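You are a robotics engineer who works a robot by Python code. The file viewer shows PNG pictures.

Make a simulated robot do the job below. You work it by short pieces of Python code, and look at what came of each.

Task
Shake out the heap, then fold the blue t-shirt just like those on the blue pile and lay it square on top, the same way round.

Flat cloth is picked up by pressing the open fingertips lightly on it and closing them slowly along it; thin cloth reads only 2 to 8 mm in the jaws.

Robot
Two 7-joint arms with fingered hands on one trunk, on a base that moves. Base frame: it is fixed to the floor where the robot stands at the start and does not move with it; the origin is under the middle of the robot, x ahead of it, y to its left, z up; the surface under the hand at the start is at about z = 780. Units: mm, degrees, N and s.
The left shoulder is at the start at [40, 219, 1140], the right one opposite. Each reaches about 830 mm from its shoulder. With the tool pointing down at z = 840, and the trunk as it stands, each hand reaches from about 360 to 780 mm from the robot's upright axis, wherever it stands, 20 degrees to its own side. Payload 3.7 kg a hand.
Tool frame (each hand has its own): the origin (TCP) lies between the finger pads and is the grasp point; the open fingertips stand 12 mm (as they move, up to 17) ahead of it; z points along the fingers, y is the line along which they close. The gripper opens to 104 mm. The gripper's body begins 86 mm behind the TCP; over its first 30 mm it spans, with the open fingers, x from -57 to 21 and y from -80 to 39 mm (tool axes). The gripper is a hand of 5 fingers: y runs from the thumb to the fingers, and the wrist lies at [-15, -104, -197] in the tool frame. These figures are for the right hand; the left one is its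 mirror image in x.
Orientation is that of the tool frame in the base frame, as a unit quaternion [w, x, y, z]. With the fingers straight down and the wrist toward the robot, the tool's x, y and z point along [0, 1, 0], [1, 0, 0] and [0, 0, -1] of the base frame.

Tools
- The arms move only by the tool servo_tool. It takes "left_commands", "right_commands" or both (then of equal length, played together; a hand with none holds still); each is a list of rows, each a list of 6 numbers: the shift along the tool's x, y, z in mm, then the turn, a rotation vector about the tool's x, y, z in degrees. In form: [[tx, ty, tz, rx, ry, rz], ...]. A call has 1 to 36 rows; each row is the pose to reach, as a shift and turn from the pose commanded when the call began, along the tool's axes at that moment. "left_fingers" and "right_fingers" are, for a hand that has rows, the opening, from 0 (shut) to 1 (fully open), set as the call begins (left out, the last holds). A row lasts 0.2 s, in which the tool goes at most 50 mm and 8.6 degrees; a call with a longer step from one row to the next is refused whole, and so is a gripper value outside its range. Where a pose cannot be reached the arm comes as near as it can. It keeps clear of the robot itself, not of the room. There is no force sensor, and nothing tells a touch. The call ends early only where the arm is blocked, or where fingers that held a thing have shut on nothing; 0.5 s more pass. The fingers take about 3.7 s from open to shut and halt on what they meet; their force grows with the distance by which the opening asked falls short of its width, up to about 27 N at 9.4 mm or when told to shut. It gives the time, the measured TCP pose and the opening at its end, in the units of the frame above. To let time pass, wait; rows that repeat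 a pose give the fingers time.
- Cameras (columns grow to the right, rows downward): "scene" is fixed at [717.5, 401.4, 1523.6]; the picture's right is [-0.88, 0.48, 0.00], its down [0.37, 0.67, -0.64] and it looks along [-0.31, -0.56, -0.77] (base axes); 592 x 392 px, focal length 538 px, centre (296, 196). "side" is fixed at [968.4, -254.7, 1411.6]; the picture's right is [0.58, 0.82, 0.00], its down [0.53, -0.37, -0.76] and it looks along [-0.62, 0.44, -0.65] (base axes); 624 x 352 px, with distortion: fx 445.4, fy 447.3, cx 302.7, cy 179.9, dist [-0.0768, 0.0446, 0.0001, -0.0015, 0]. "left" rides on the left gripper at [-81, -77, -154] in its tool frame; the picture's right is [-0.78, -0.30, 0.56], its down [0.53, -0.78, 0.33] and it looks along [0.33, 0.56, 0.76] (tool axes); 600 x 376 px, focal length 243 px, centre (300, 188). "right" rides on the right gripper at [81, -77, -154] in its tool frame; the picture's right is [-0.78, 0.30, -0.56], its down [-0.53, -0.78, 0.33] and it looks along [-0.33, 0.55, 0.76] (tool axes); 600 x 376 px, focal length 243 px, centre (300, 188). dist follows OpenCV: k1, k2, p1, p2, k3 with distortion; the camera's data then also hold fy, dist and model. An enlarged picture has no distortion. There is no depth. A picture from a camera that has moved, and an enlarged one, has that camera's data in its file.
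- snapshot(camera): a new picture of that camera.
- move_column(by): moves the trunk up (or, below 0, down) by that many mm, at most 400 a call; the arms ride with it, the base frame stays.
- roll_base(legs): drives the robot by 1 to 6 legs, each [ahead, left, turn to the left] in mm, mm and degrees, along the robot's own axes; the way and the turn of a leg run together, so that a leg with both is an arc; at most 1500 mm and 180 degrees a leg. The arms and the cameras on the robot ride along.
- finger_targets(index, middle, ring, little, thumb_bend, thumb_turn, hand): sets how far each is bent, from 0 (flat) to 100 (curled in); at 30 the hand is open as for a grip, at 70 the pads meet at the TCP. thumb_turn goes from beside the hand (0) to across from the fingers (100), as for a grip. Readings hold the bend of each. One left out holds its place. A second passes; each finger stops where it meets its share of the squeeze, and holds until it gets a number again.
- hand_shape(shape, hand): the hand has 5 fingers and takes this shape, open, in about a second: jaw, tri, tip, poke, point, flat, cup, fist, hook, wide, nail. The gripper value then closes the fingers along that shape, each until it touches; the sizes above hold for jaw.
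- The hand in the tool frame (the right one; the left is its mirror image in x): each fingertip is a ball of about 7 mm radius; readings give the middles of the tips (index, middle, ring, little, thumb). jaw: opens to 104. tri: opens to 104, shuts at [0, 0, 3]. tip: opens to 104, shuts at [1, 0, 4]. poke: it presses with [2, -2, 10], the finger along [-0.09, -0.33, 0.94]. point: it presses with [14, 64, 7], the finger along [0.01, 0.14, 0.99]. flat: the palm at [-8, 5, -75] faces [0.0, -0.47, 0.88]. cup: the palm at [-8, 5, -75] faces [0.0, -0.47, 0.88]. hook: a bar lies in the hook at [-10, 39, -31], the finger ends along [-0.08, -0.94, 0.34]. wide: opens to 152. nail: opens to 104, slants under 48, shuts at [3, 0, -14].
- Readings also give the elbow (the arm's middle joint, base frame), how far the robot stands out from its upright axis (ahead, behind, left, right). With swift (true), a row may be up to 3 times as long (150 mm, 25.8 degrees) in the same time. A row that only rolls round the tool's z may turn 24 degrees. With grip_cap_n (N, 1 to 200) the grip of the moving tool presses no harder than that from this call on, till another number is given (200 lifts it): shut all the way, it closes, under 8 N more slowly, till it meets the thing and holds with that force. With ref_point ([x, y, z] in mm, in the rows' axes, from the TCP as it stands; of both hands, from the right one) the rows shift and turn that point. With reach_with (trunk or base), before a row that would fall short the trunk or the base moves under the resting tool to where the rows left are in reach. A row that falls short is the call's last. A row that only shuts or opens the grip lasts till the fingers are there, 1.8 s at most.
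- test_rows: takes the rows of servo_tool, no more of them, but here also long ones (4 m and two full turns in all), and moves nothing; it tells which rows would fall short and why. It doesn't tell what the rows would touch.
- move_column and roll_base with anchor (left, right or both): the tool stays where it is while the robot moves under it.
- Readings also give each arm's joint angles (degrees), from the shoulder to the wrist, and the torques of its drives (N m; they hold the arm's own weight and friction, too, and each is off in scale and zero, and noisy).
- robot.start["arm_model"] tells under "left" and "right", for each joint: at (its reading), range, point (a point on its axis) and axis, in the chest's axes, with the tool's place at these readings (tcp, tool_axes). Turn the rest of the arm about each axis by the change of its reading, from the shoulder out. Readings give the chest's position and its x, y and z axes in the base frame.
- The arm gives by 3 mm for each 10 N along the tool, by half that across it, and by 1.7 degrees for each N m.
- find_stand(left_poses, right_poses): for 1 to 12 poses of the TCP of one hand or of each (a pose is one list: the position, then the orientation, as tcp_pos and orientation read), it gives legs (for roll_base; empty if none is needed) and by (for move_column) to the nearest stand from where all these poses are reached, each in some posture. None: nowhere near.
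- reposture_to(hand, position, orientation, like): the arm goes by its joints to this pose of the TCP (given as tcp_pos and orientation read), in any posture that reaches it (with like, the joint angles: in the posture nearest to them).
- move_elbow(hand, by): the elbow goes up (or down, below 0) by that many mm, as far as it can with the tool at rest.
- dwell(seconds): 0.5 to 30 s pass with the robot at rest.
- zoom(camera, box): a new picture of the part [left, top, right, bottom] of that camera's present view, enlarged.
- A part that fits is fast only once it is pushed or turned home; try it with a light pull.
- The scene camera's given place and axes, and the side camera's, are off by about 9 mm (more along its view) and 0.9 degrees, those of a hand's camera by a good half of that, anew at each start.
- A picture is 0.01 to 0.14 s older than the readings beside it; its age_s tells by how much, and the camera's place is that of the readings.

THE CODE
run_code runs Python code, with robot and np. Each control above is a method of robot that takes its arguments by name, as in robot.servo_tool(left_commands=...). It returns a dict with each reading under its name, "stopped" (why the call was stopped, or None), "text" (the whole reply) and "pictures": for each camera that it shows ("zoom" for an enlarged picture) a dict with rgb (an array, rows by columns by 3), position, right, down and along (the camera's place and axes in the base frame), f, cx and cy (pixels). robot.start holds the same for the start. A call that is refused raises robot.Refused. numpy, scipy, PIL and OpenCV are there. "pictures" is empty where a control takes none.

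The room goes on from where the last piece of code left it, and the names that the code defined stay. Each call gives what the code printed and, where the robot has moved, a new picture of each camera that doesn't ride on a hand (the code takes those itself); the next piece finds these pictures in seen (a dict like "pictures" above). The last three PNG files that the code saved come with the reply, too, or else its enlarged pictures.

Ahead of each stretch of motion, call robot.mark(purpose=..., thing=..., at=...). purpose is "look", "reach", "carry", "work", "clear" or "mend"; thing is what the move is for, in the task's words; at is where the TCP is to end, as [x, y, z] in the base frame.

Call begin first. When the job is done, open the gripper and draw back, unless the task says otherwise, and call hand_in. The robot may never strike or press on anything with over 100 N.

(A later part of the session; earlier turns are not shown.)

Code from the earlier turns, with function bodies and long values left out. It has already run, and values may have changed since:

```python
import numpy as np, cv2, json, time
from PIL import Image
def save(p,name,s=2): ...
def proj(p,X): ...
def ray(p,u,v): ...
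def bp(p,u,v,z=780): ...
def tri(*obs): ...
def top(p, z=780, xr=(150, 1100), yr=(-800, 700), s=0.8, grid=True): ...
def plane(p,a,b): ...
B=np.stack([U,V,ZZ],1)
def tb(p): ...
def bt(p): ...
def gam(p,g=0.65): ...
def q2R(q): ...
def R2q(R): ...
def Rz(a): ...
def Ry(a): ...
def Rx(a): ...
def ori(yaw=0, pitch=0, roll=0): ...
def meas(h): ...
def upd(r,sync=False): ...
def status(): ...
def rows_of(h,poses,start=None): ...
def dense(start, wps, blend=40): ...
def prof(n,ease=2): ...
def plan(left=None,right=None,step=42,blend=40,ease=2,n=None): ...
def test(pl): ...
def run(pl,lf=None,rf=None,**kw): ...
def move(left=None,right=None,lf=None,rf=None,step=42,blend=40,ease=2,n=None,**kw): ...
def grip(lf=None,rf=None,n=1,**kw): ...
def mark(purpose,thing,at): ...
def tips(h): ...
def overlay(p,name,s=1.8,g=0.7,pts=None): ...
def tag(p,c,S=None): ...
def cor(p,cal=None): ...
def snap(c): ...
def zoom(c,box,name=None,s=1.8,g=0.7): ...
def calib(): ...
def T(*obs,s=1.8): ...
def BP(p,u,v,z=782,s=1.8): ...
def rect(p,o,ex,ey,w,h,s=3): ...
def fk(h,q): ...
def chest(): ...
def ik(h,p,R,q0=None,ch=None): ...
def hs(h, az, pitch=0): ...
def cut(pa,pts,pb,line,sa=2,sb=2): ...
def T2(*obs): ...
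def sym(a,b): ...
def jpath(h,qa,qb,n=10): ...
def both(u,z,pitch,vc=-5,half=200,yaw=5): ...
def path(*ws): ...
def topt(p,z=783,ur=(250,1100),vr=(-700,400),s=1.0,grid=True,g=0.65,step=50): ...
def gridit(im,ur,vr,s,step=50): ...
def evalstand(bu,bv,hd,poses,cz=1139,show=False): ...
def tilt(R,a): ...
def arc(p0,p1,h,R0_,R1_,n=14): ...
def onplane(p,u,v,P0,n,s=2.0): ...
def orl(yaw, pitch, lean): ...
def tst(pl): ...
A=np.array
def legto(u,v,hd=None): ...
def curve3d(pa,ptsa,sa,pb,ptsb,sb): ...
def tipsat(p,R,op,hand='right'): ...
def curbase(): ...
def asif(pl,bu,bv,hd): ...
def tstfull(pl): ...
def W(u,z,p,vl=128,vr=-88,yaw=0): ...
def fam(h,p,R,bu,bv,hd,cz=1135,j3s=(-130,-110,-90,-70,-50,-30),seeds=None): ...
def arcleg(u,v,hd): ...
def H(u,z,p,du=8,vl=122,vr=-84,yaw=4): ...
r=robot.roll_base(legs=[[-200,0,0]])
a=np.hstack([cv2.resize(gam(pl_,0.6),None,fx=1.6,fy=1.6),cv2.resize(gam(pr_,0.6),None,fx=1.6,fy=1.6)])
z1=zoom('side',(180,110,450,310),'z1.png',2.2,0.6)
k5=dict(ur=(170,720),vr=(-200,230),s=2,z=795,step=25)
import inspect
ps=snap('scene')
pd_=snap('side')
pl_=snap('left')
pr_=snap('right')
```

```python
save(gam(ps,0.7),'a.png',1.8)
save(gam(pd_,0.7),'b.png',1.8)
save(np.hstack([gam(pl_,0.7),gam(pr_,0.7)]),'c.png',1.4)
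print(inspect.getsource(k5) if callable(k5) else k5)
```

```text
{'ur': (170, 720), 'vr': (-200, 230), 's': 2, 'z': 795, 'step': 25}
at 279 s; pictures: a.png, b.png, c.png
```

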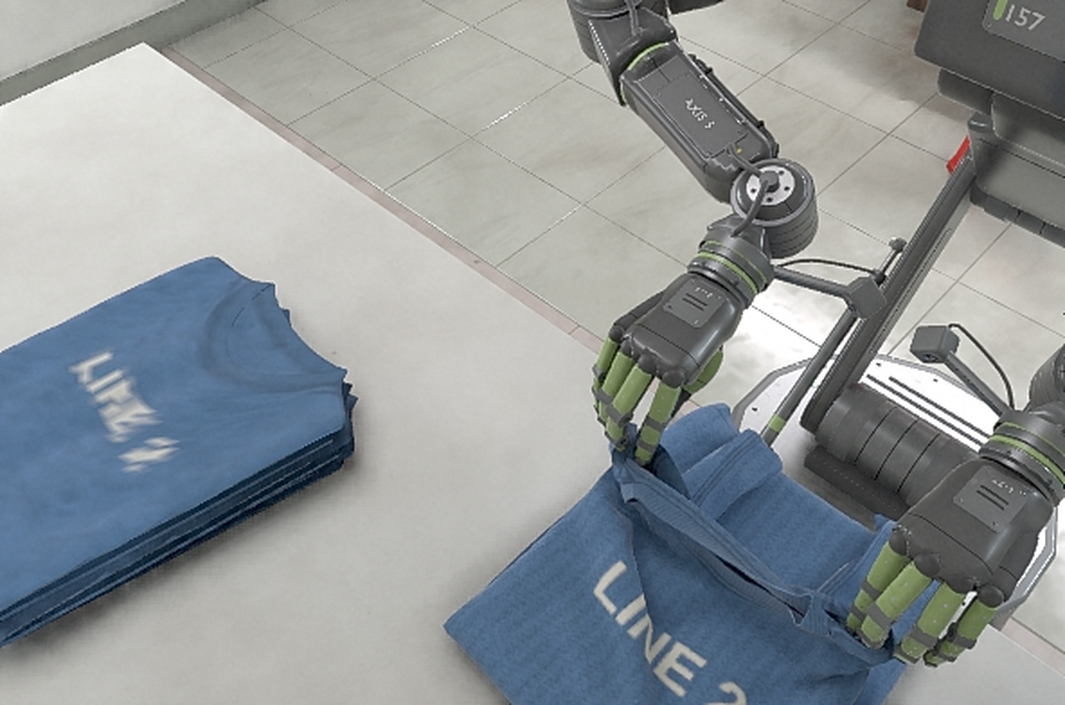

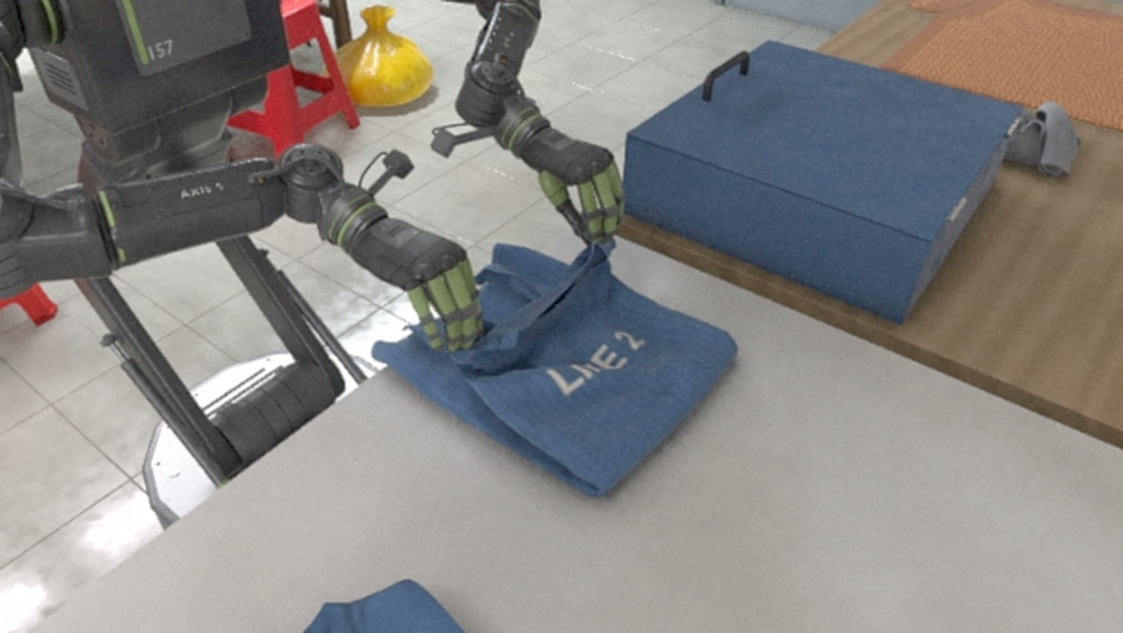

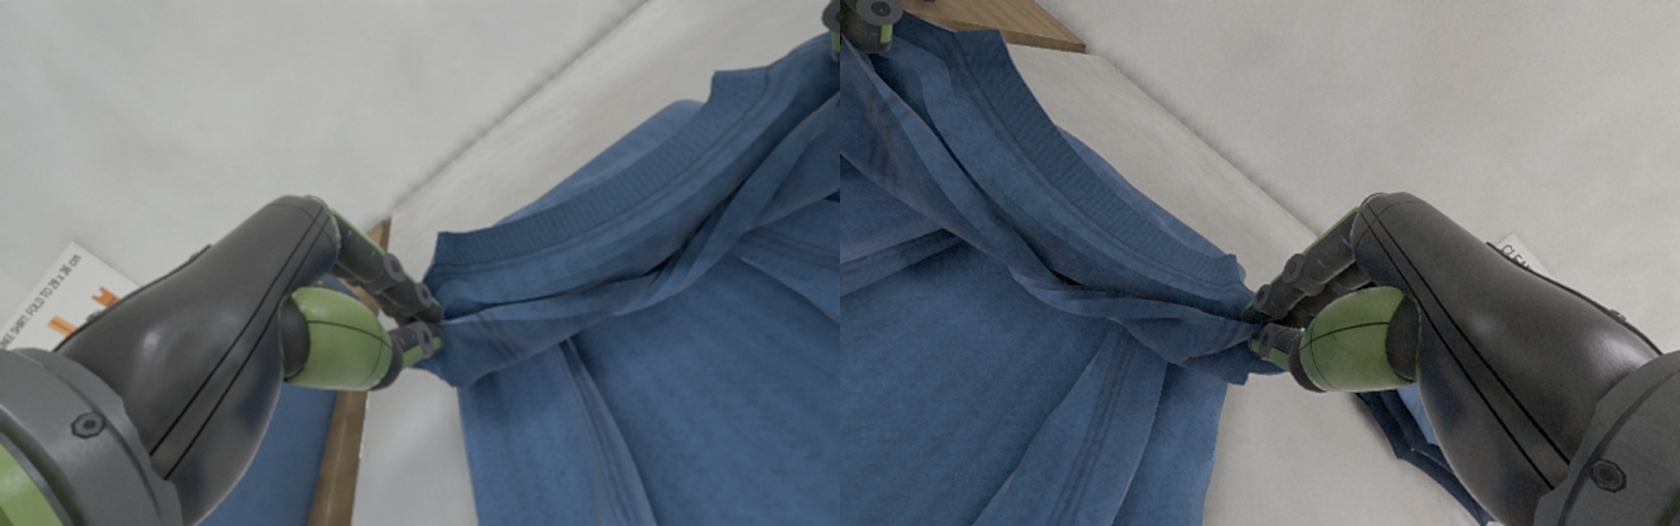

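```python
mark('work','blue t-shirt (fold in half)',A([318,20,842]))
pl=plan(**path(H(365,865,42),H(318,842,54)),step=30)
print(tst(pl))
r=run(pl)
status()
ps=snap('scene'); pd_=snap('side'); pl_=snap('left'); pr_=snap('right')
save(np.hstack([topt(ps,**k5),topt(pd_,**k5)]),'a.png',1.0)
save(gam(pd_,0.7),'b.png',1.8)
save(np.hstack([gam(pl_,0.7),gam(pr_,0.7)]),'c.png',1.4)
```

```text
every row is in reach
left [321.3 121.7 842.1] cmd [322. 122. 842.] z [ 0.8  -0.06 -0.59] y [ 0.59 -0.05  0.81] w 0.0 j [42.0, 47.0, -86.0, 114.0, -50.0, -68.0, 106.0] elb [ -3. 413. 963.]
right [314.2 -84.1 841.9] cmd [314. -84. 842.] z [ 0.81  0.06 -0.59] y [0.58 0.04 0.81] w 0.0 j [51.0, 32.0, -98.0, 110.0, -45.0, -82.0, 104.0] elb [  56. -396.  952.]
t 281.0 base [-198.  -25.] -0.1 chest [-197.  -25. 1131.] stopped None
at 282 s; pictures: scene, side, a.png, b.png, c.png
```

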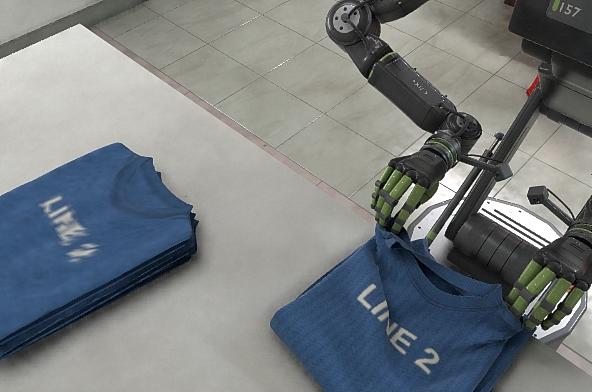

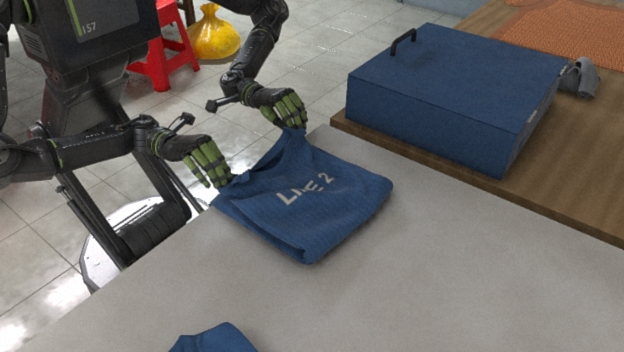

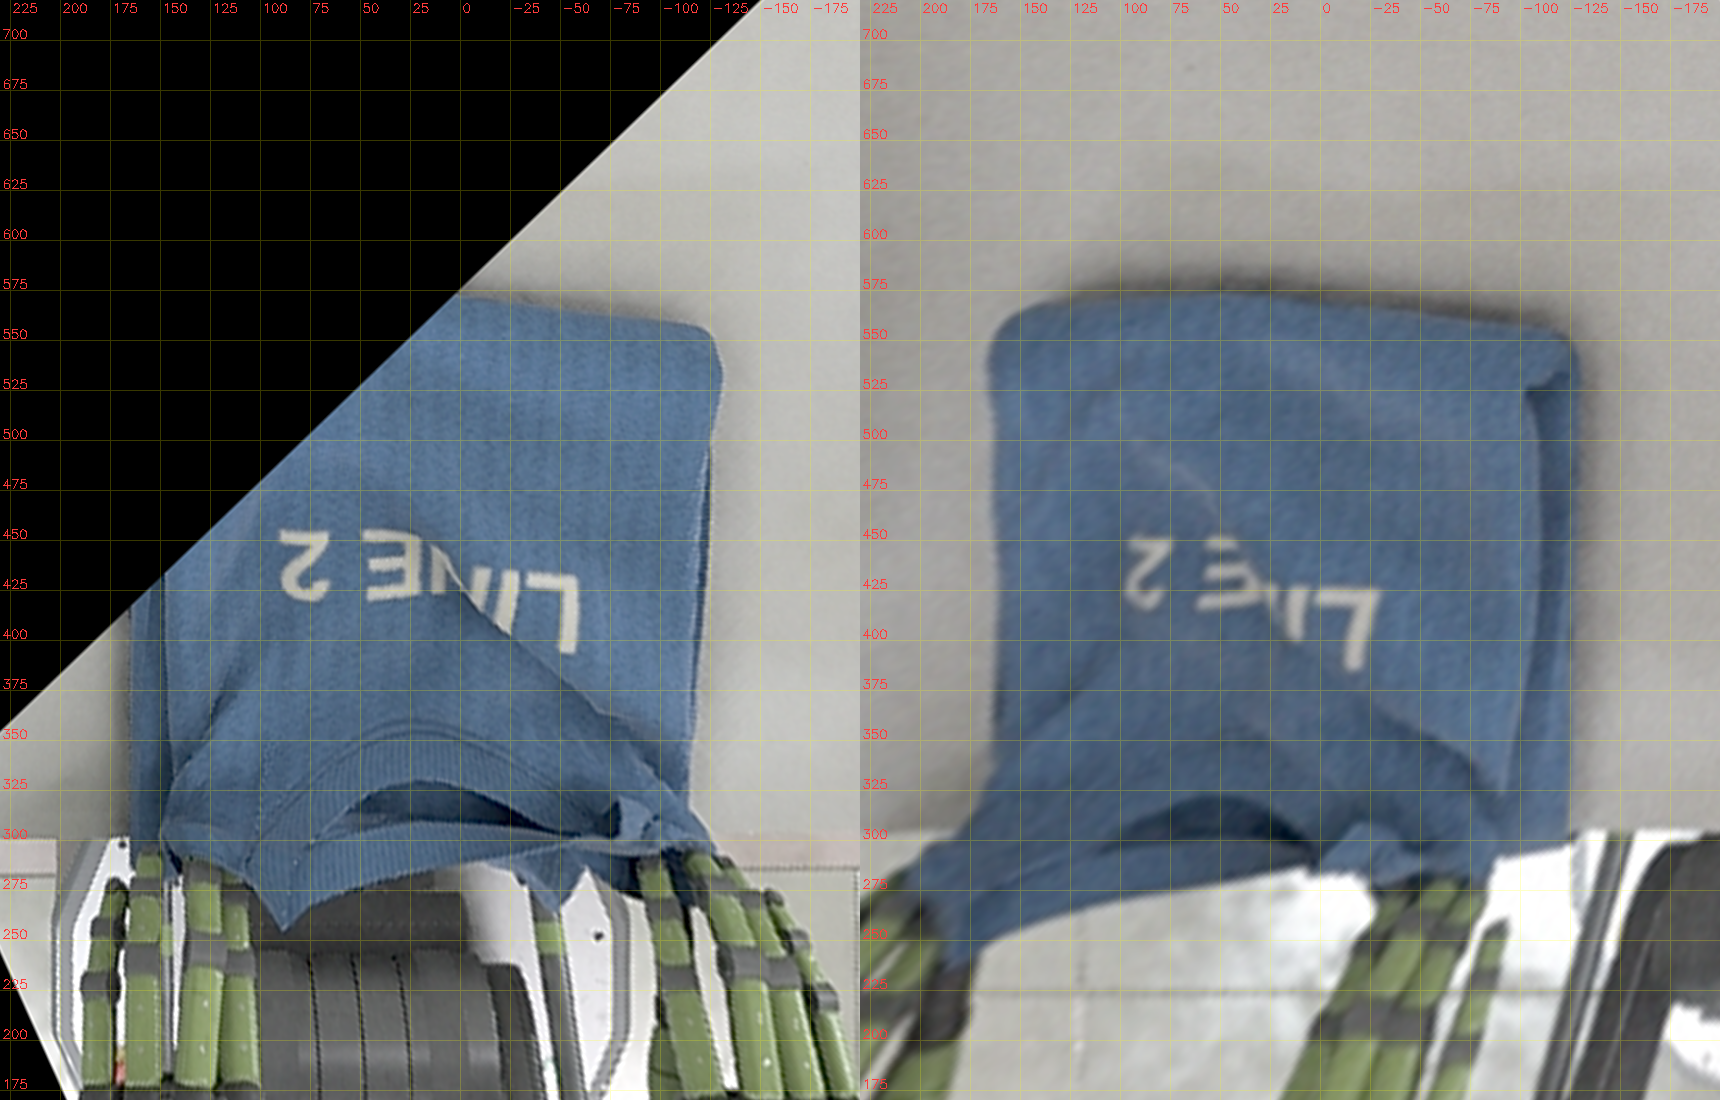

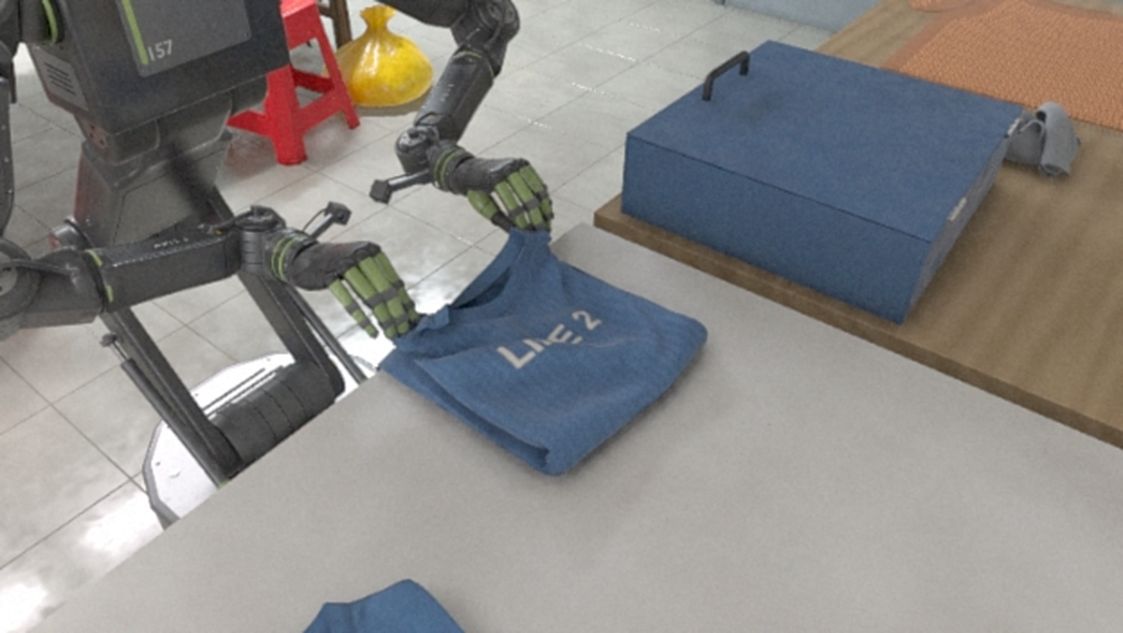

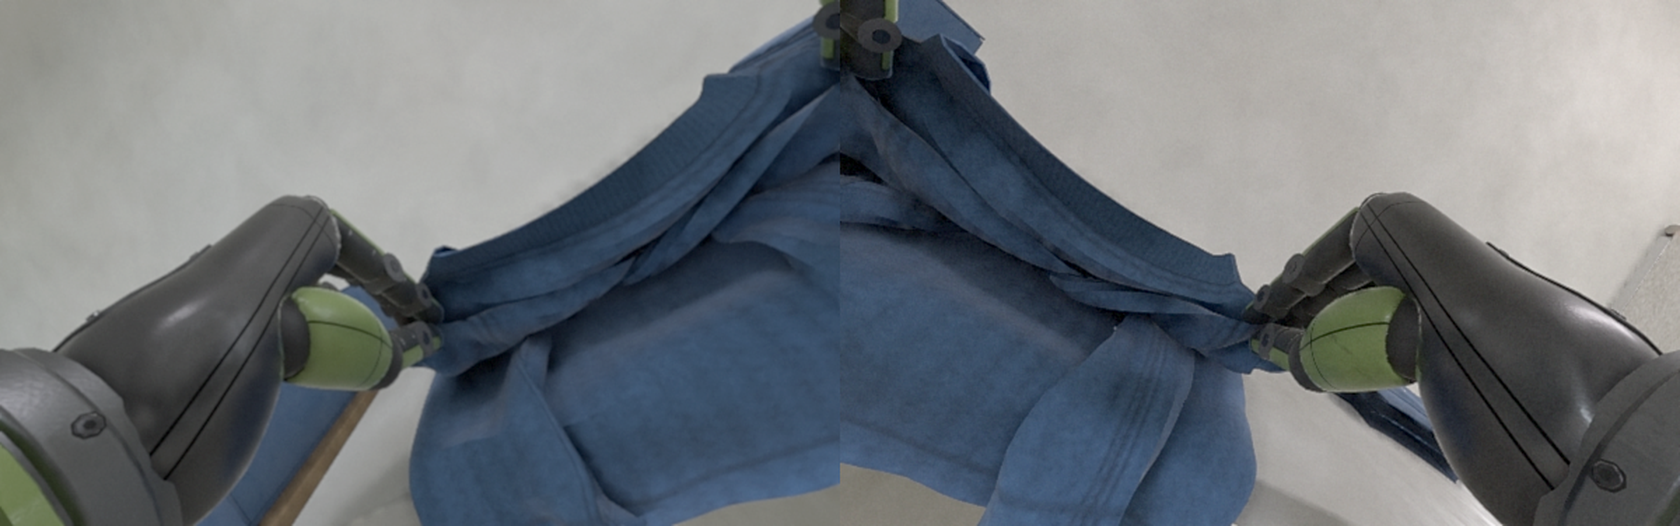

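```python
kp=dict(ur=(440,920),vr=(-660,-260),s=2,z=828,step=25)
save(topt(ps,**kp),'a.png',1.0)
save(gam(pl_,0.55),'b.png',2.4)
save(gam(pr_,0.55),'c.png',2.4)
for h in('left','right'): print(h,(tips(h)@B).round(0))
```

```text
left [[327. 114. 843.]
 [328. 128. 842.]
 [323. 149. 843.]
 [316. 165. 851.]
 [320. 120. 835.]]
right [[ 319.  -77.  842.]
 [ 321.  -98.  843.]
 [ 316. -111.  841.]
 [ 309. -128.  850.]
 [ 313.  -87.  835.]]
at 282 s; pictures: a.png, b.png, c.png
```

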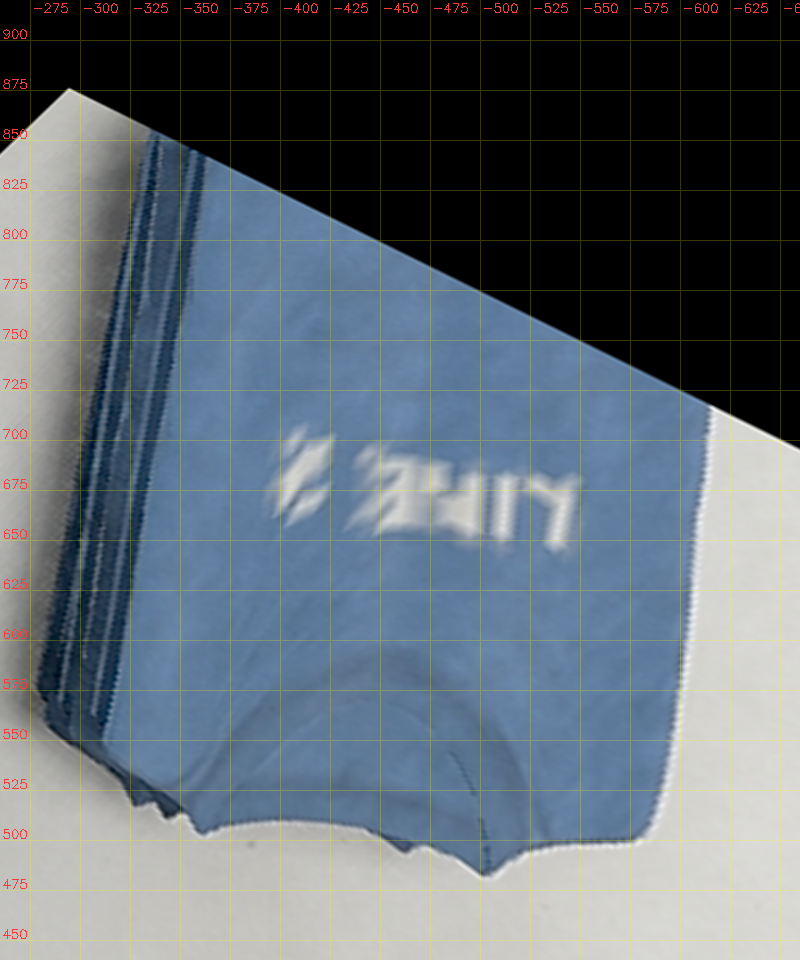

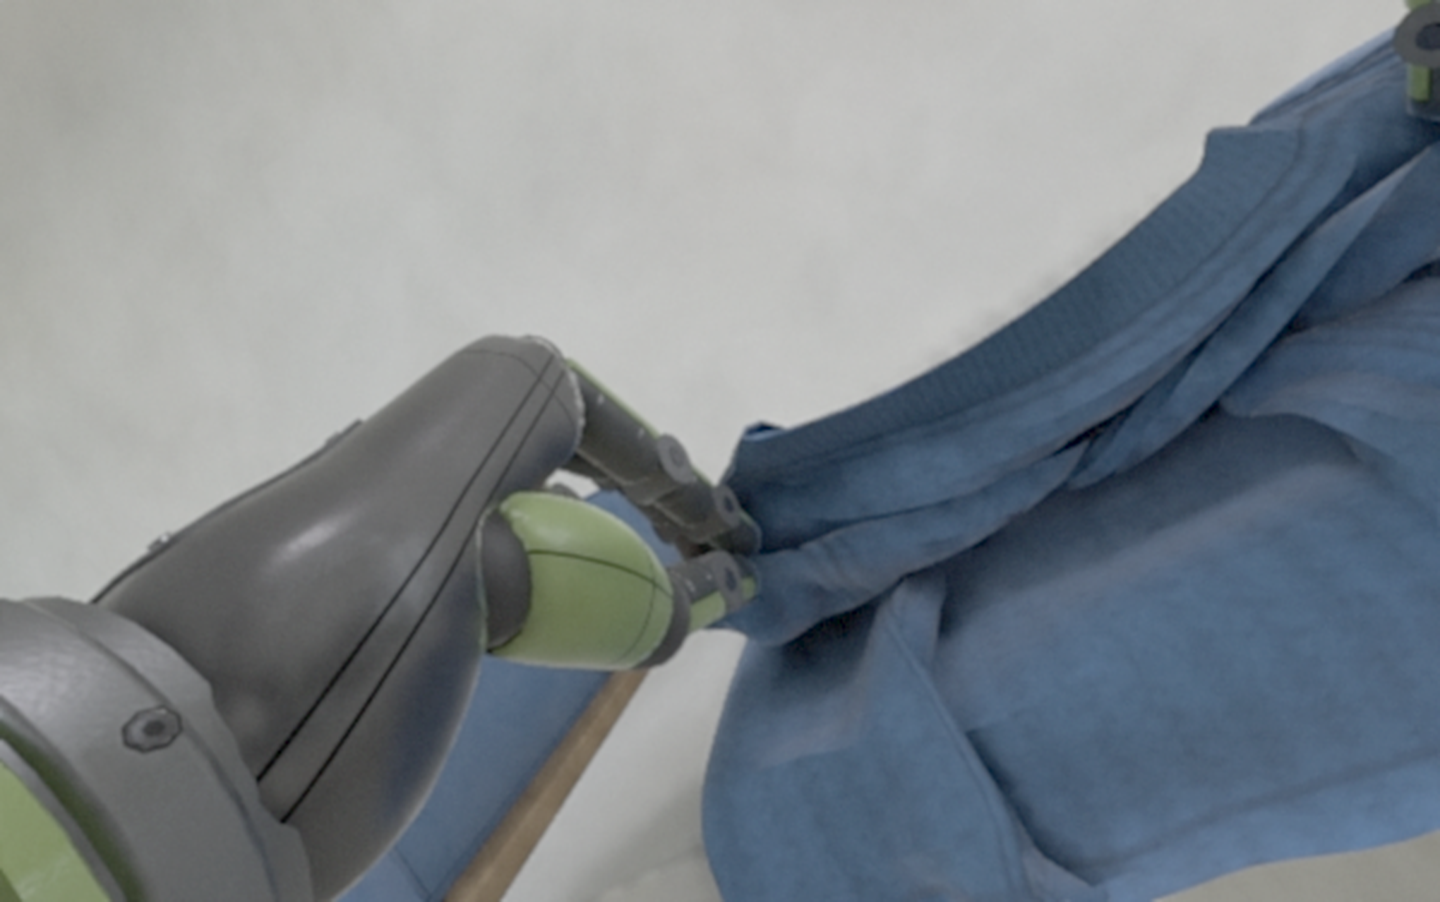

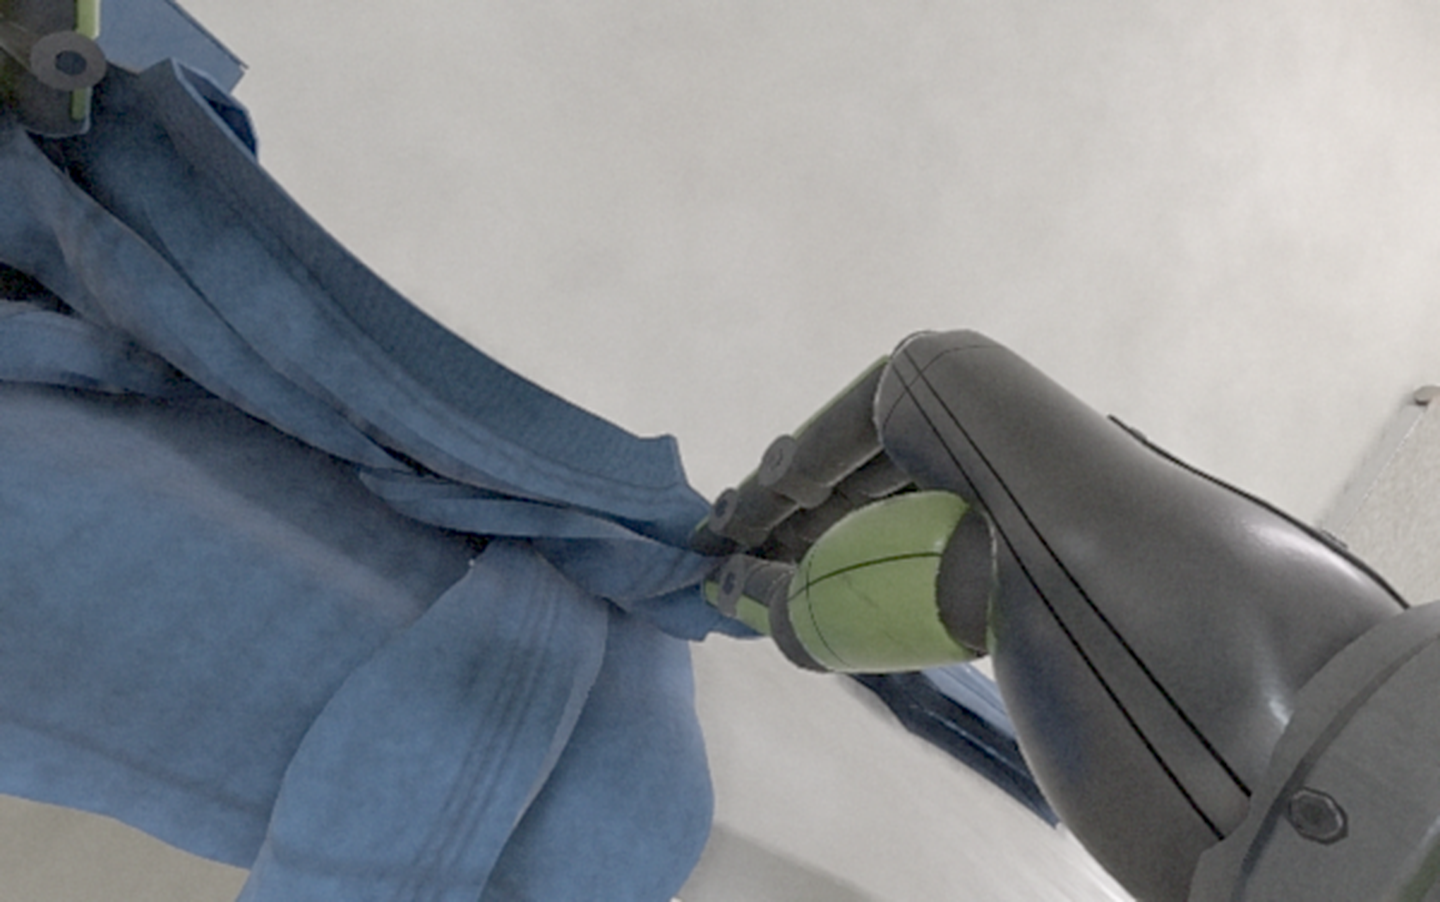

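```python
def BPu(p,x,y,u,s):
    p=cor(p); a=bt(bp(p,x/s,y/s,700)); c=bt(p['position']); t=(u-c[0])/(a[0]-c[0]); return c+t*(a-c)
for nm,p,pts in(('L',pl_,[(1150,895),(1250,866),(1350,850),(1438,832)]),('R',pr_,[(2,795),(100,818),(180,848),(245,868)])):
    print(nm,bt(p['position']).round())
    for u in(250,270,290):
        print(u,[BPu(p,x,y,u,2.4).round().tolist() for x,y in pts])
z1=zoom('scene',(260,200,592,392),'a.png',1.6)
z2=zoom('side',(190,110,420,280),'b.png',1.6)
```

```text
L [150.  53. 870.]
250 [[250.0, 65.0, 764.0], [250.0, 49.0, 763.0], [250.0, 35.0, 760.0], [250.0, 23.0, 758.0]]
270 [[270.0, 67.0, 743.0], [270.0, 48.0, 742.0], [270.0, 31.0, 738.0], [270.0, 17.0, 736.0]]
290 [[290.0, 69.0, 722.0], [290.0, 47.0, 720.0], [290.0, 28.0, 716.0], [290.0, 11.0, 713.0]]
R [143. -14. 868.]
250 [[250.0, 21.0, 759.0], [250.0, 8.0, 760.0], [250.0, -5.0, 760.0], [250.0, -16.0, 760.0]]
270 [[270.0, 28.0, 738.0], [270.0, 12.0, 740.0], [270.0, -3.0, 740.0], [270.0, -16.0, 740.0]]
290 [[290.0, 35.0, 718.0], [290.0, 16.0, 720.0], [290.0, -2.0, 720.0], [290.0, -17.0, 720.0]]
at 284 s; pictures: a.png, b.png
```

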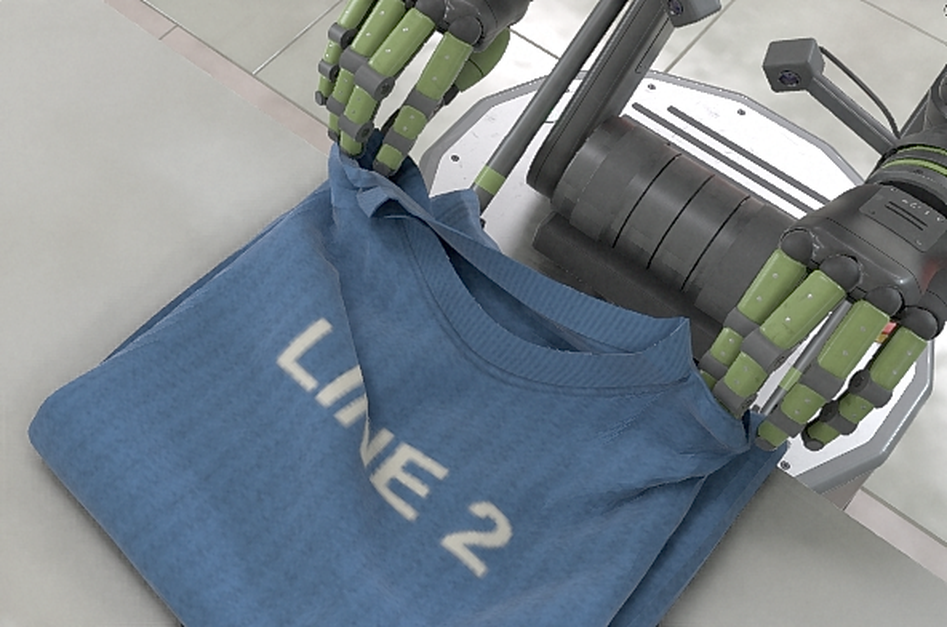

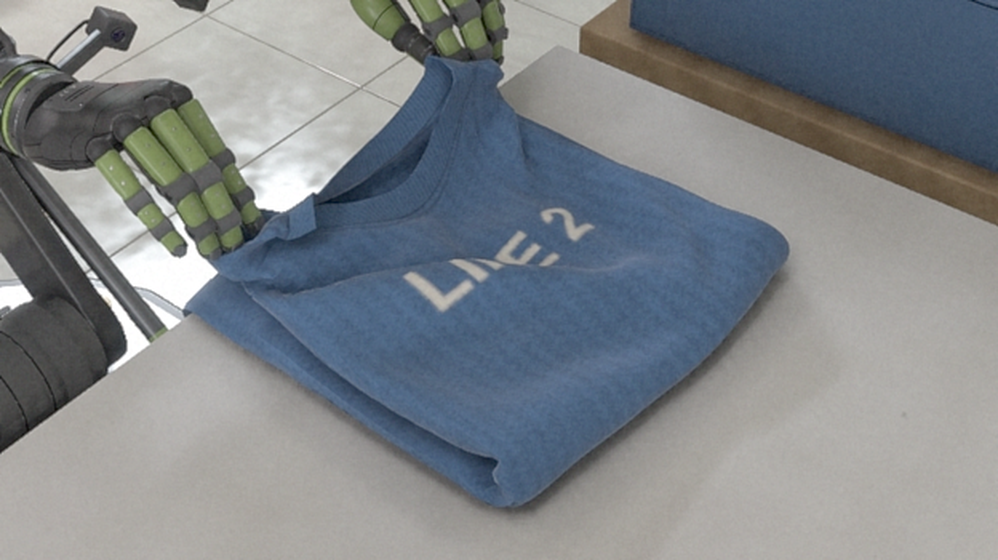

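```python
mark('work','blue t-shirt (fold in half)',A([392,20,1000]))
pl=plan(**path(H(352,892,48,du=2),H(392,955,40,du=-4),H(394,1000,38,du=-6)),step=30)
print(tst(pl))
r=run(pl)
status()
def look(k=k5):
    global ps,pd_,pl_,pr_
    ps=snap('scene'); pd_=snap('side'); pl_=snap('left'); pr_=snap('right')
    save(np.hstack([topt(ps,**k),topt(pd_,**k)]),'a.png',0.9)
    save(gam(pd_,0.7),'b.png',1.8)
    save(np.hstack([gam(pl_,0.6),gam(pr_,0.6)]),'c.png',1.4)
look()
```

```text
every row is in reach
left [ 391.3  121.6 1000.4] cmd [ 391.  122. 1000.] z [ 0.62 -0.04 -0.79] y [ 0.78 -0.05  0.62] w 0.0 j [71.0, 48.0, -75.0, 118.0, 8.0, -67.0, 76.0] elb [  60.  414. 1063.]
right [ 396.6  -83.8 1000.2] cmd [ 397.  -84. 1000.] z [ 0.62  0.04 -0.79] y [0.78 0.06 0.62] w 0.0 j [76.0, 32.0, -81.0, 112.0, 6.0, -76.0, 80.0] elb [ 113. -396. 1067.]
t 286.0 base [-198.  -25.] -0.1 chest [-196.  -25. 1131.] stopped None
at 287 s; pictures: scene, side, a.png, b.png, c.png
```

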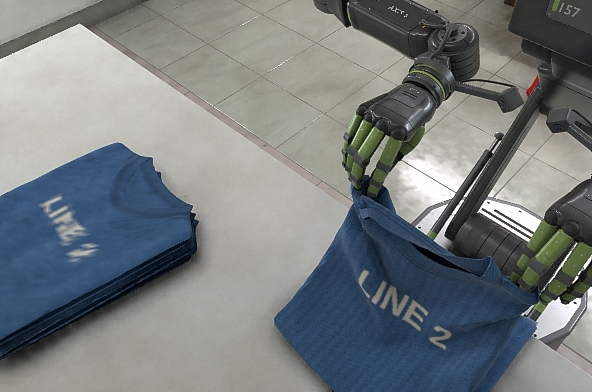

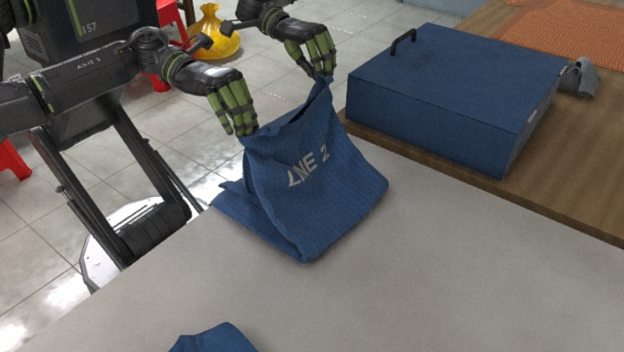

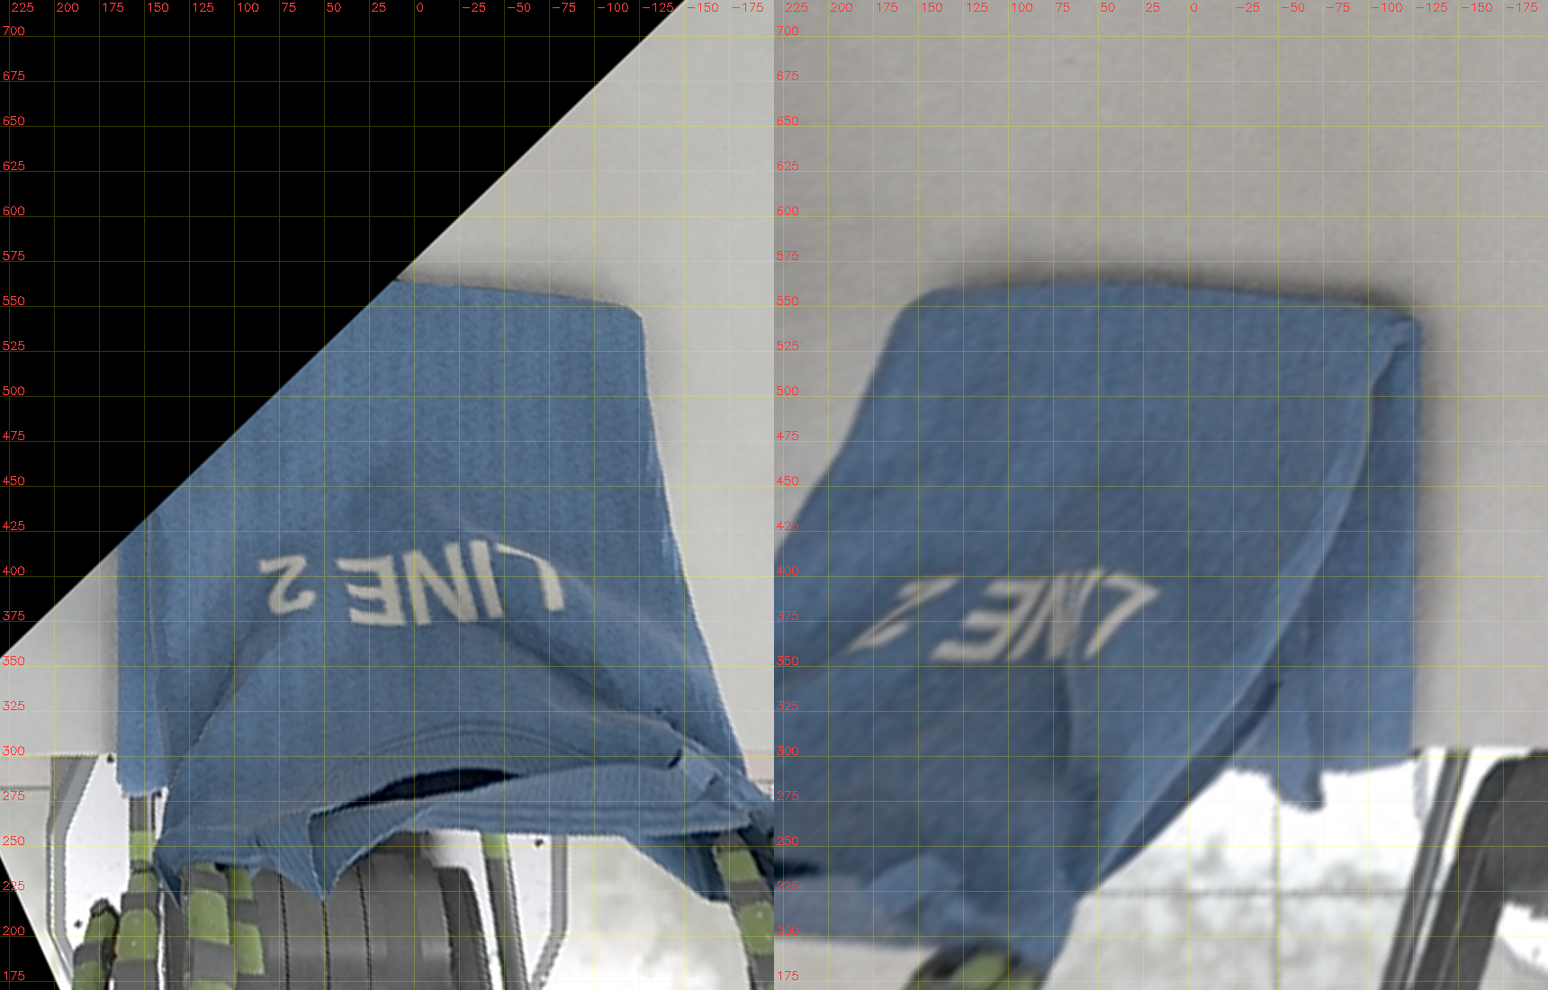

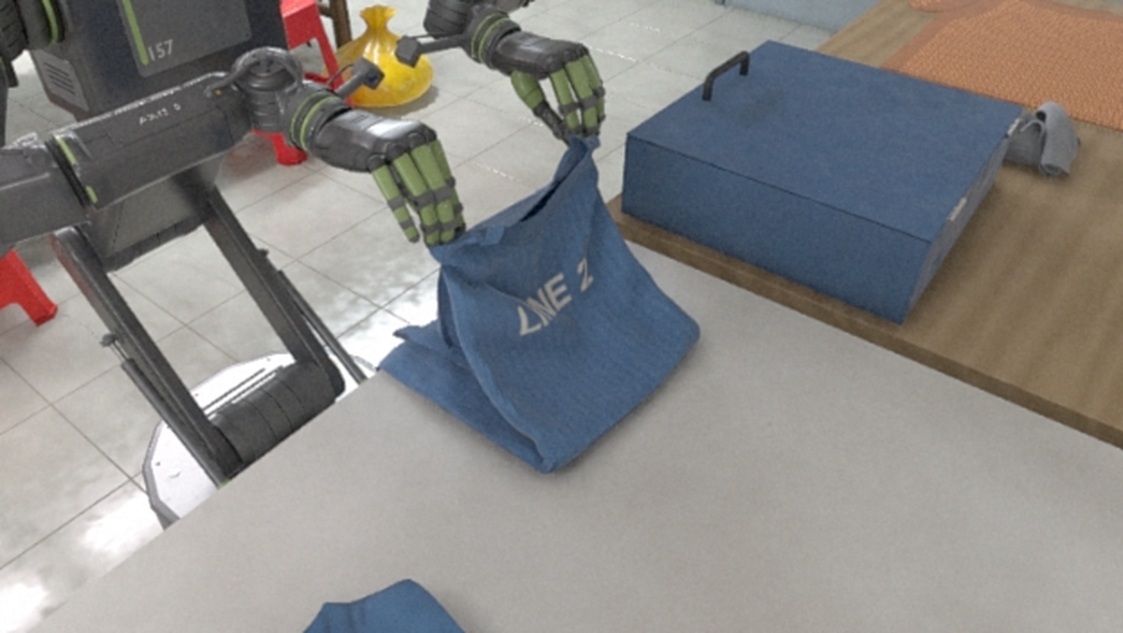

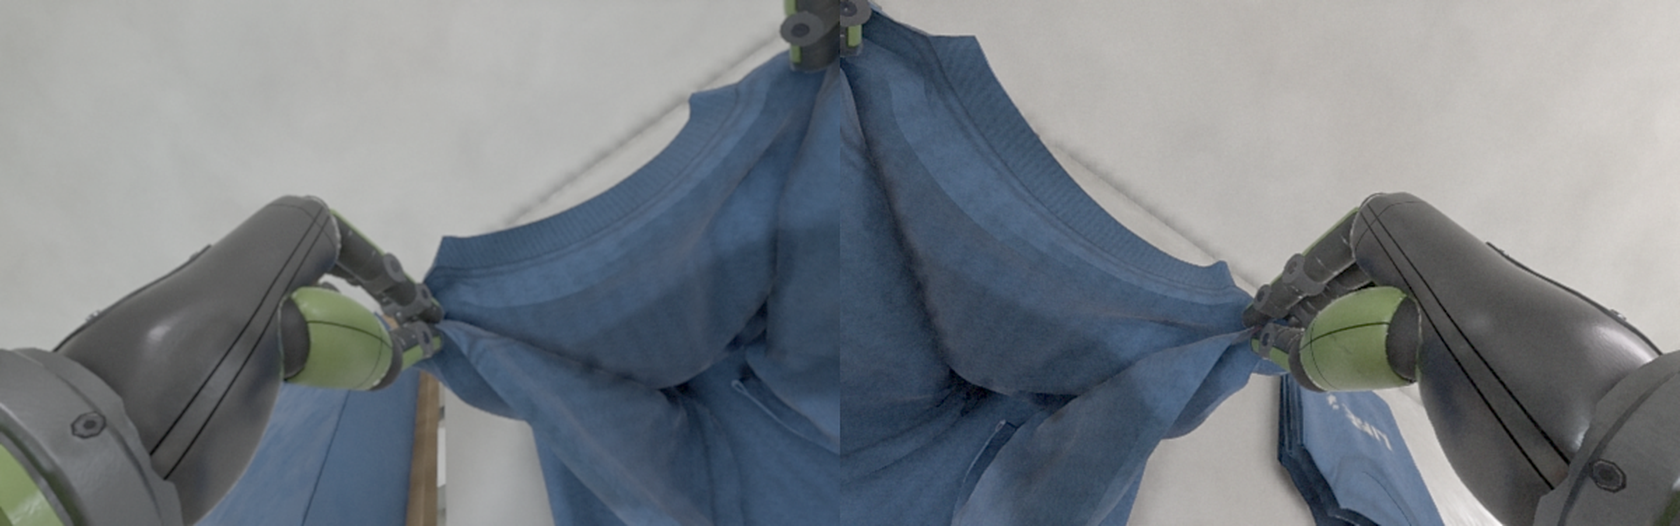

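```python
z1=zoom('scene',(260,170,592,392),'a.png',1.6)
z2=zoom('side',(190,70,420,280),'b.png',1.6)
print(z1['rgb'].shape,z2['rgb'].shape)
```

```text
(392, 592, 3) (350, 624, 3)
at 287 s; pictures: a.png, b.png
```

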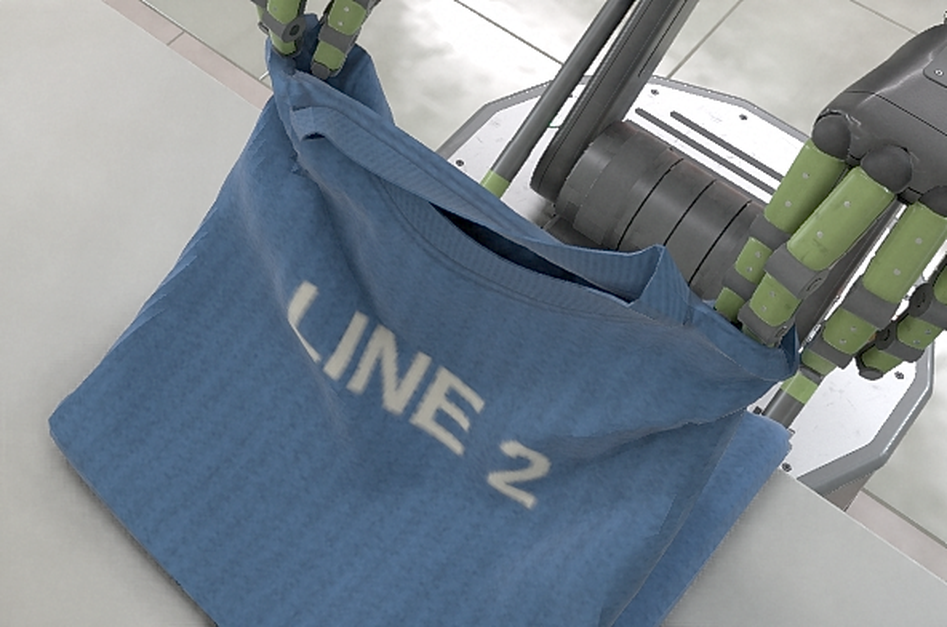

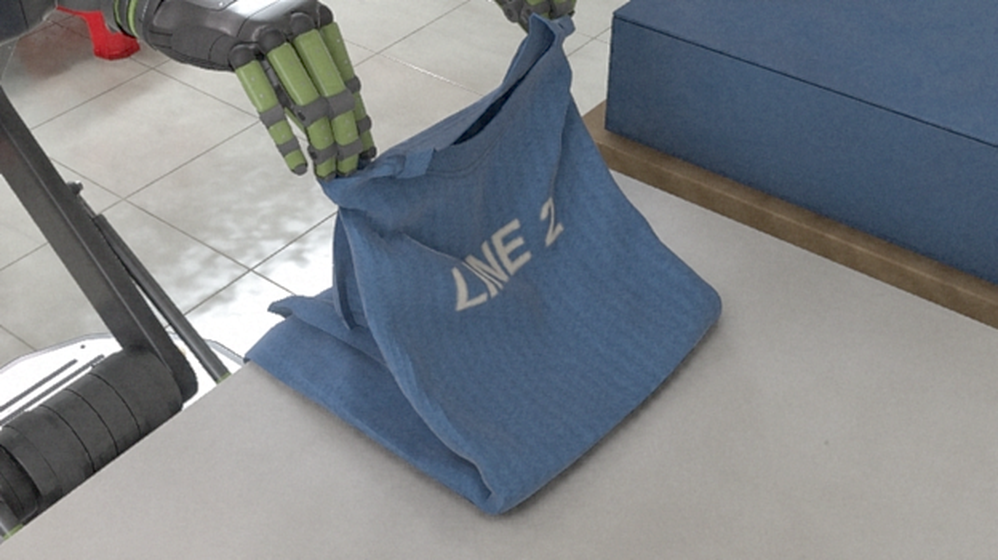

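```python
Lc=T2((z1,285,313,1.6),(z2,457,311,1.6))
Eb=T2((z1,461,455,1.6),(z2,531,260,1.6))
Tw=T2((z1,533,508,1.6),(z2,564,231,1.6))
Fr=T2((z1,49,422,1.6),(z2,500,505,1.6))
ct=T2((z1,663,246,1.6),(z2,533,13,1.6))
print(BP(z1,790,432,782,1.6),BP(z1,790,432,770,1.6))
print(BP(z2,268,308,782,1.6),BP(z2,245,358,782,1.6))
```

```text
[448.5 -50.8 870.5] [[-0.7, 1.4], [-0.8, -0.7]]
[436.7  53.  844.5] [[-0.4, 0.9], [-0.5, -0.4]]
[438.2  93.9 848.8] [[-0.6, 1.3], [-0.7, -0.5]]
[ 544.4 -122.4  798.9] [[1.0, -1.4], [1.1, 0.9]]
[ 407.2   89.2 1028. ] [[-0.8, 1.7], [-0.7, -0.7]]
[269.47972113 161.16101068 782.        ] [260.91806778 161.04923186 770.        ]
[260.03921759 -64.68394673 782.        ] [ 289.211757   -117.01383274  782.        ]
at 287 s; pictures: none, as the robot has not moved
```

```python
mark('work','blue t-shirt (fold in half)',A([262,20,830]))
pl=plan(**path(H(374,1012,38,du=-10),H(335,950,45,du=-10),H(294,885,56,du=-10),H(264,832,66,du=-10)),step=28,blend=25)
print(tst(pl))
if 'every row' in tst(pl):
    r=run(pl)
    status()
    look()
```

```text
every row is in reach
left [258.5 121.7 831.7] cmd [259. 122. 832.] z [ 0.91 -0.06 -0.41] y [ 0.41 -0.03  0.91] w 0.0 j [34.0, 47.0, -93.0, 113.0, -73.0, -80.0, 114.0] elb [-28. 410. 941.]
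right [269.3 -84.7 831.6] cmd [269. -84. 832.] z [ 0.91  0.06 -0.41] y [0.41 0.03 0.91] w 0.0 j [46.0, 30.0, -106.0, 106.0, -63.0, -92.0, 110.0] elb [  43. -386.  932.]
t 290.0 base [-198.  -25.] -0.1 chest [-198.  -25. 1132.] stopped None
at 291 s; pictures: scene, side, a.png, b.png, c.png
```

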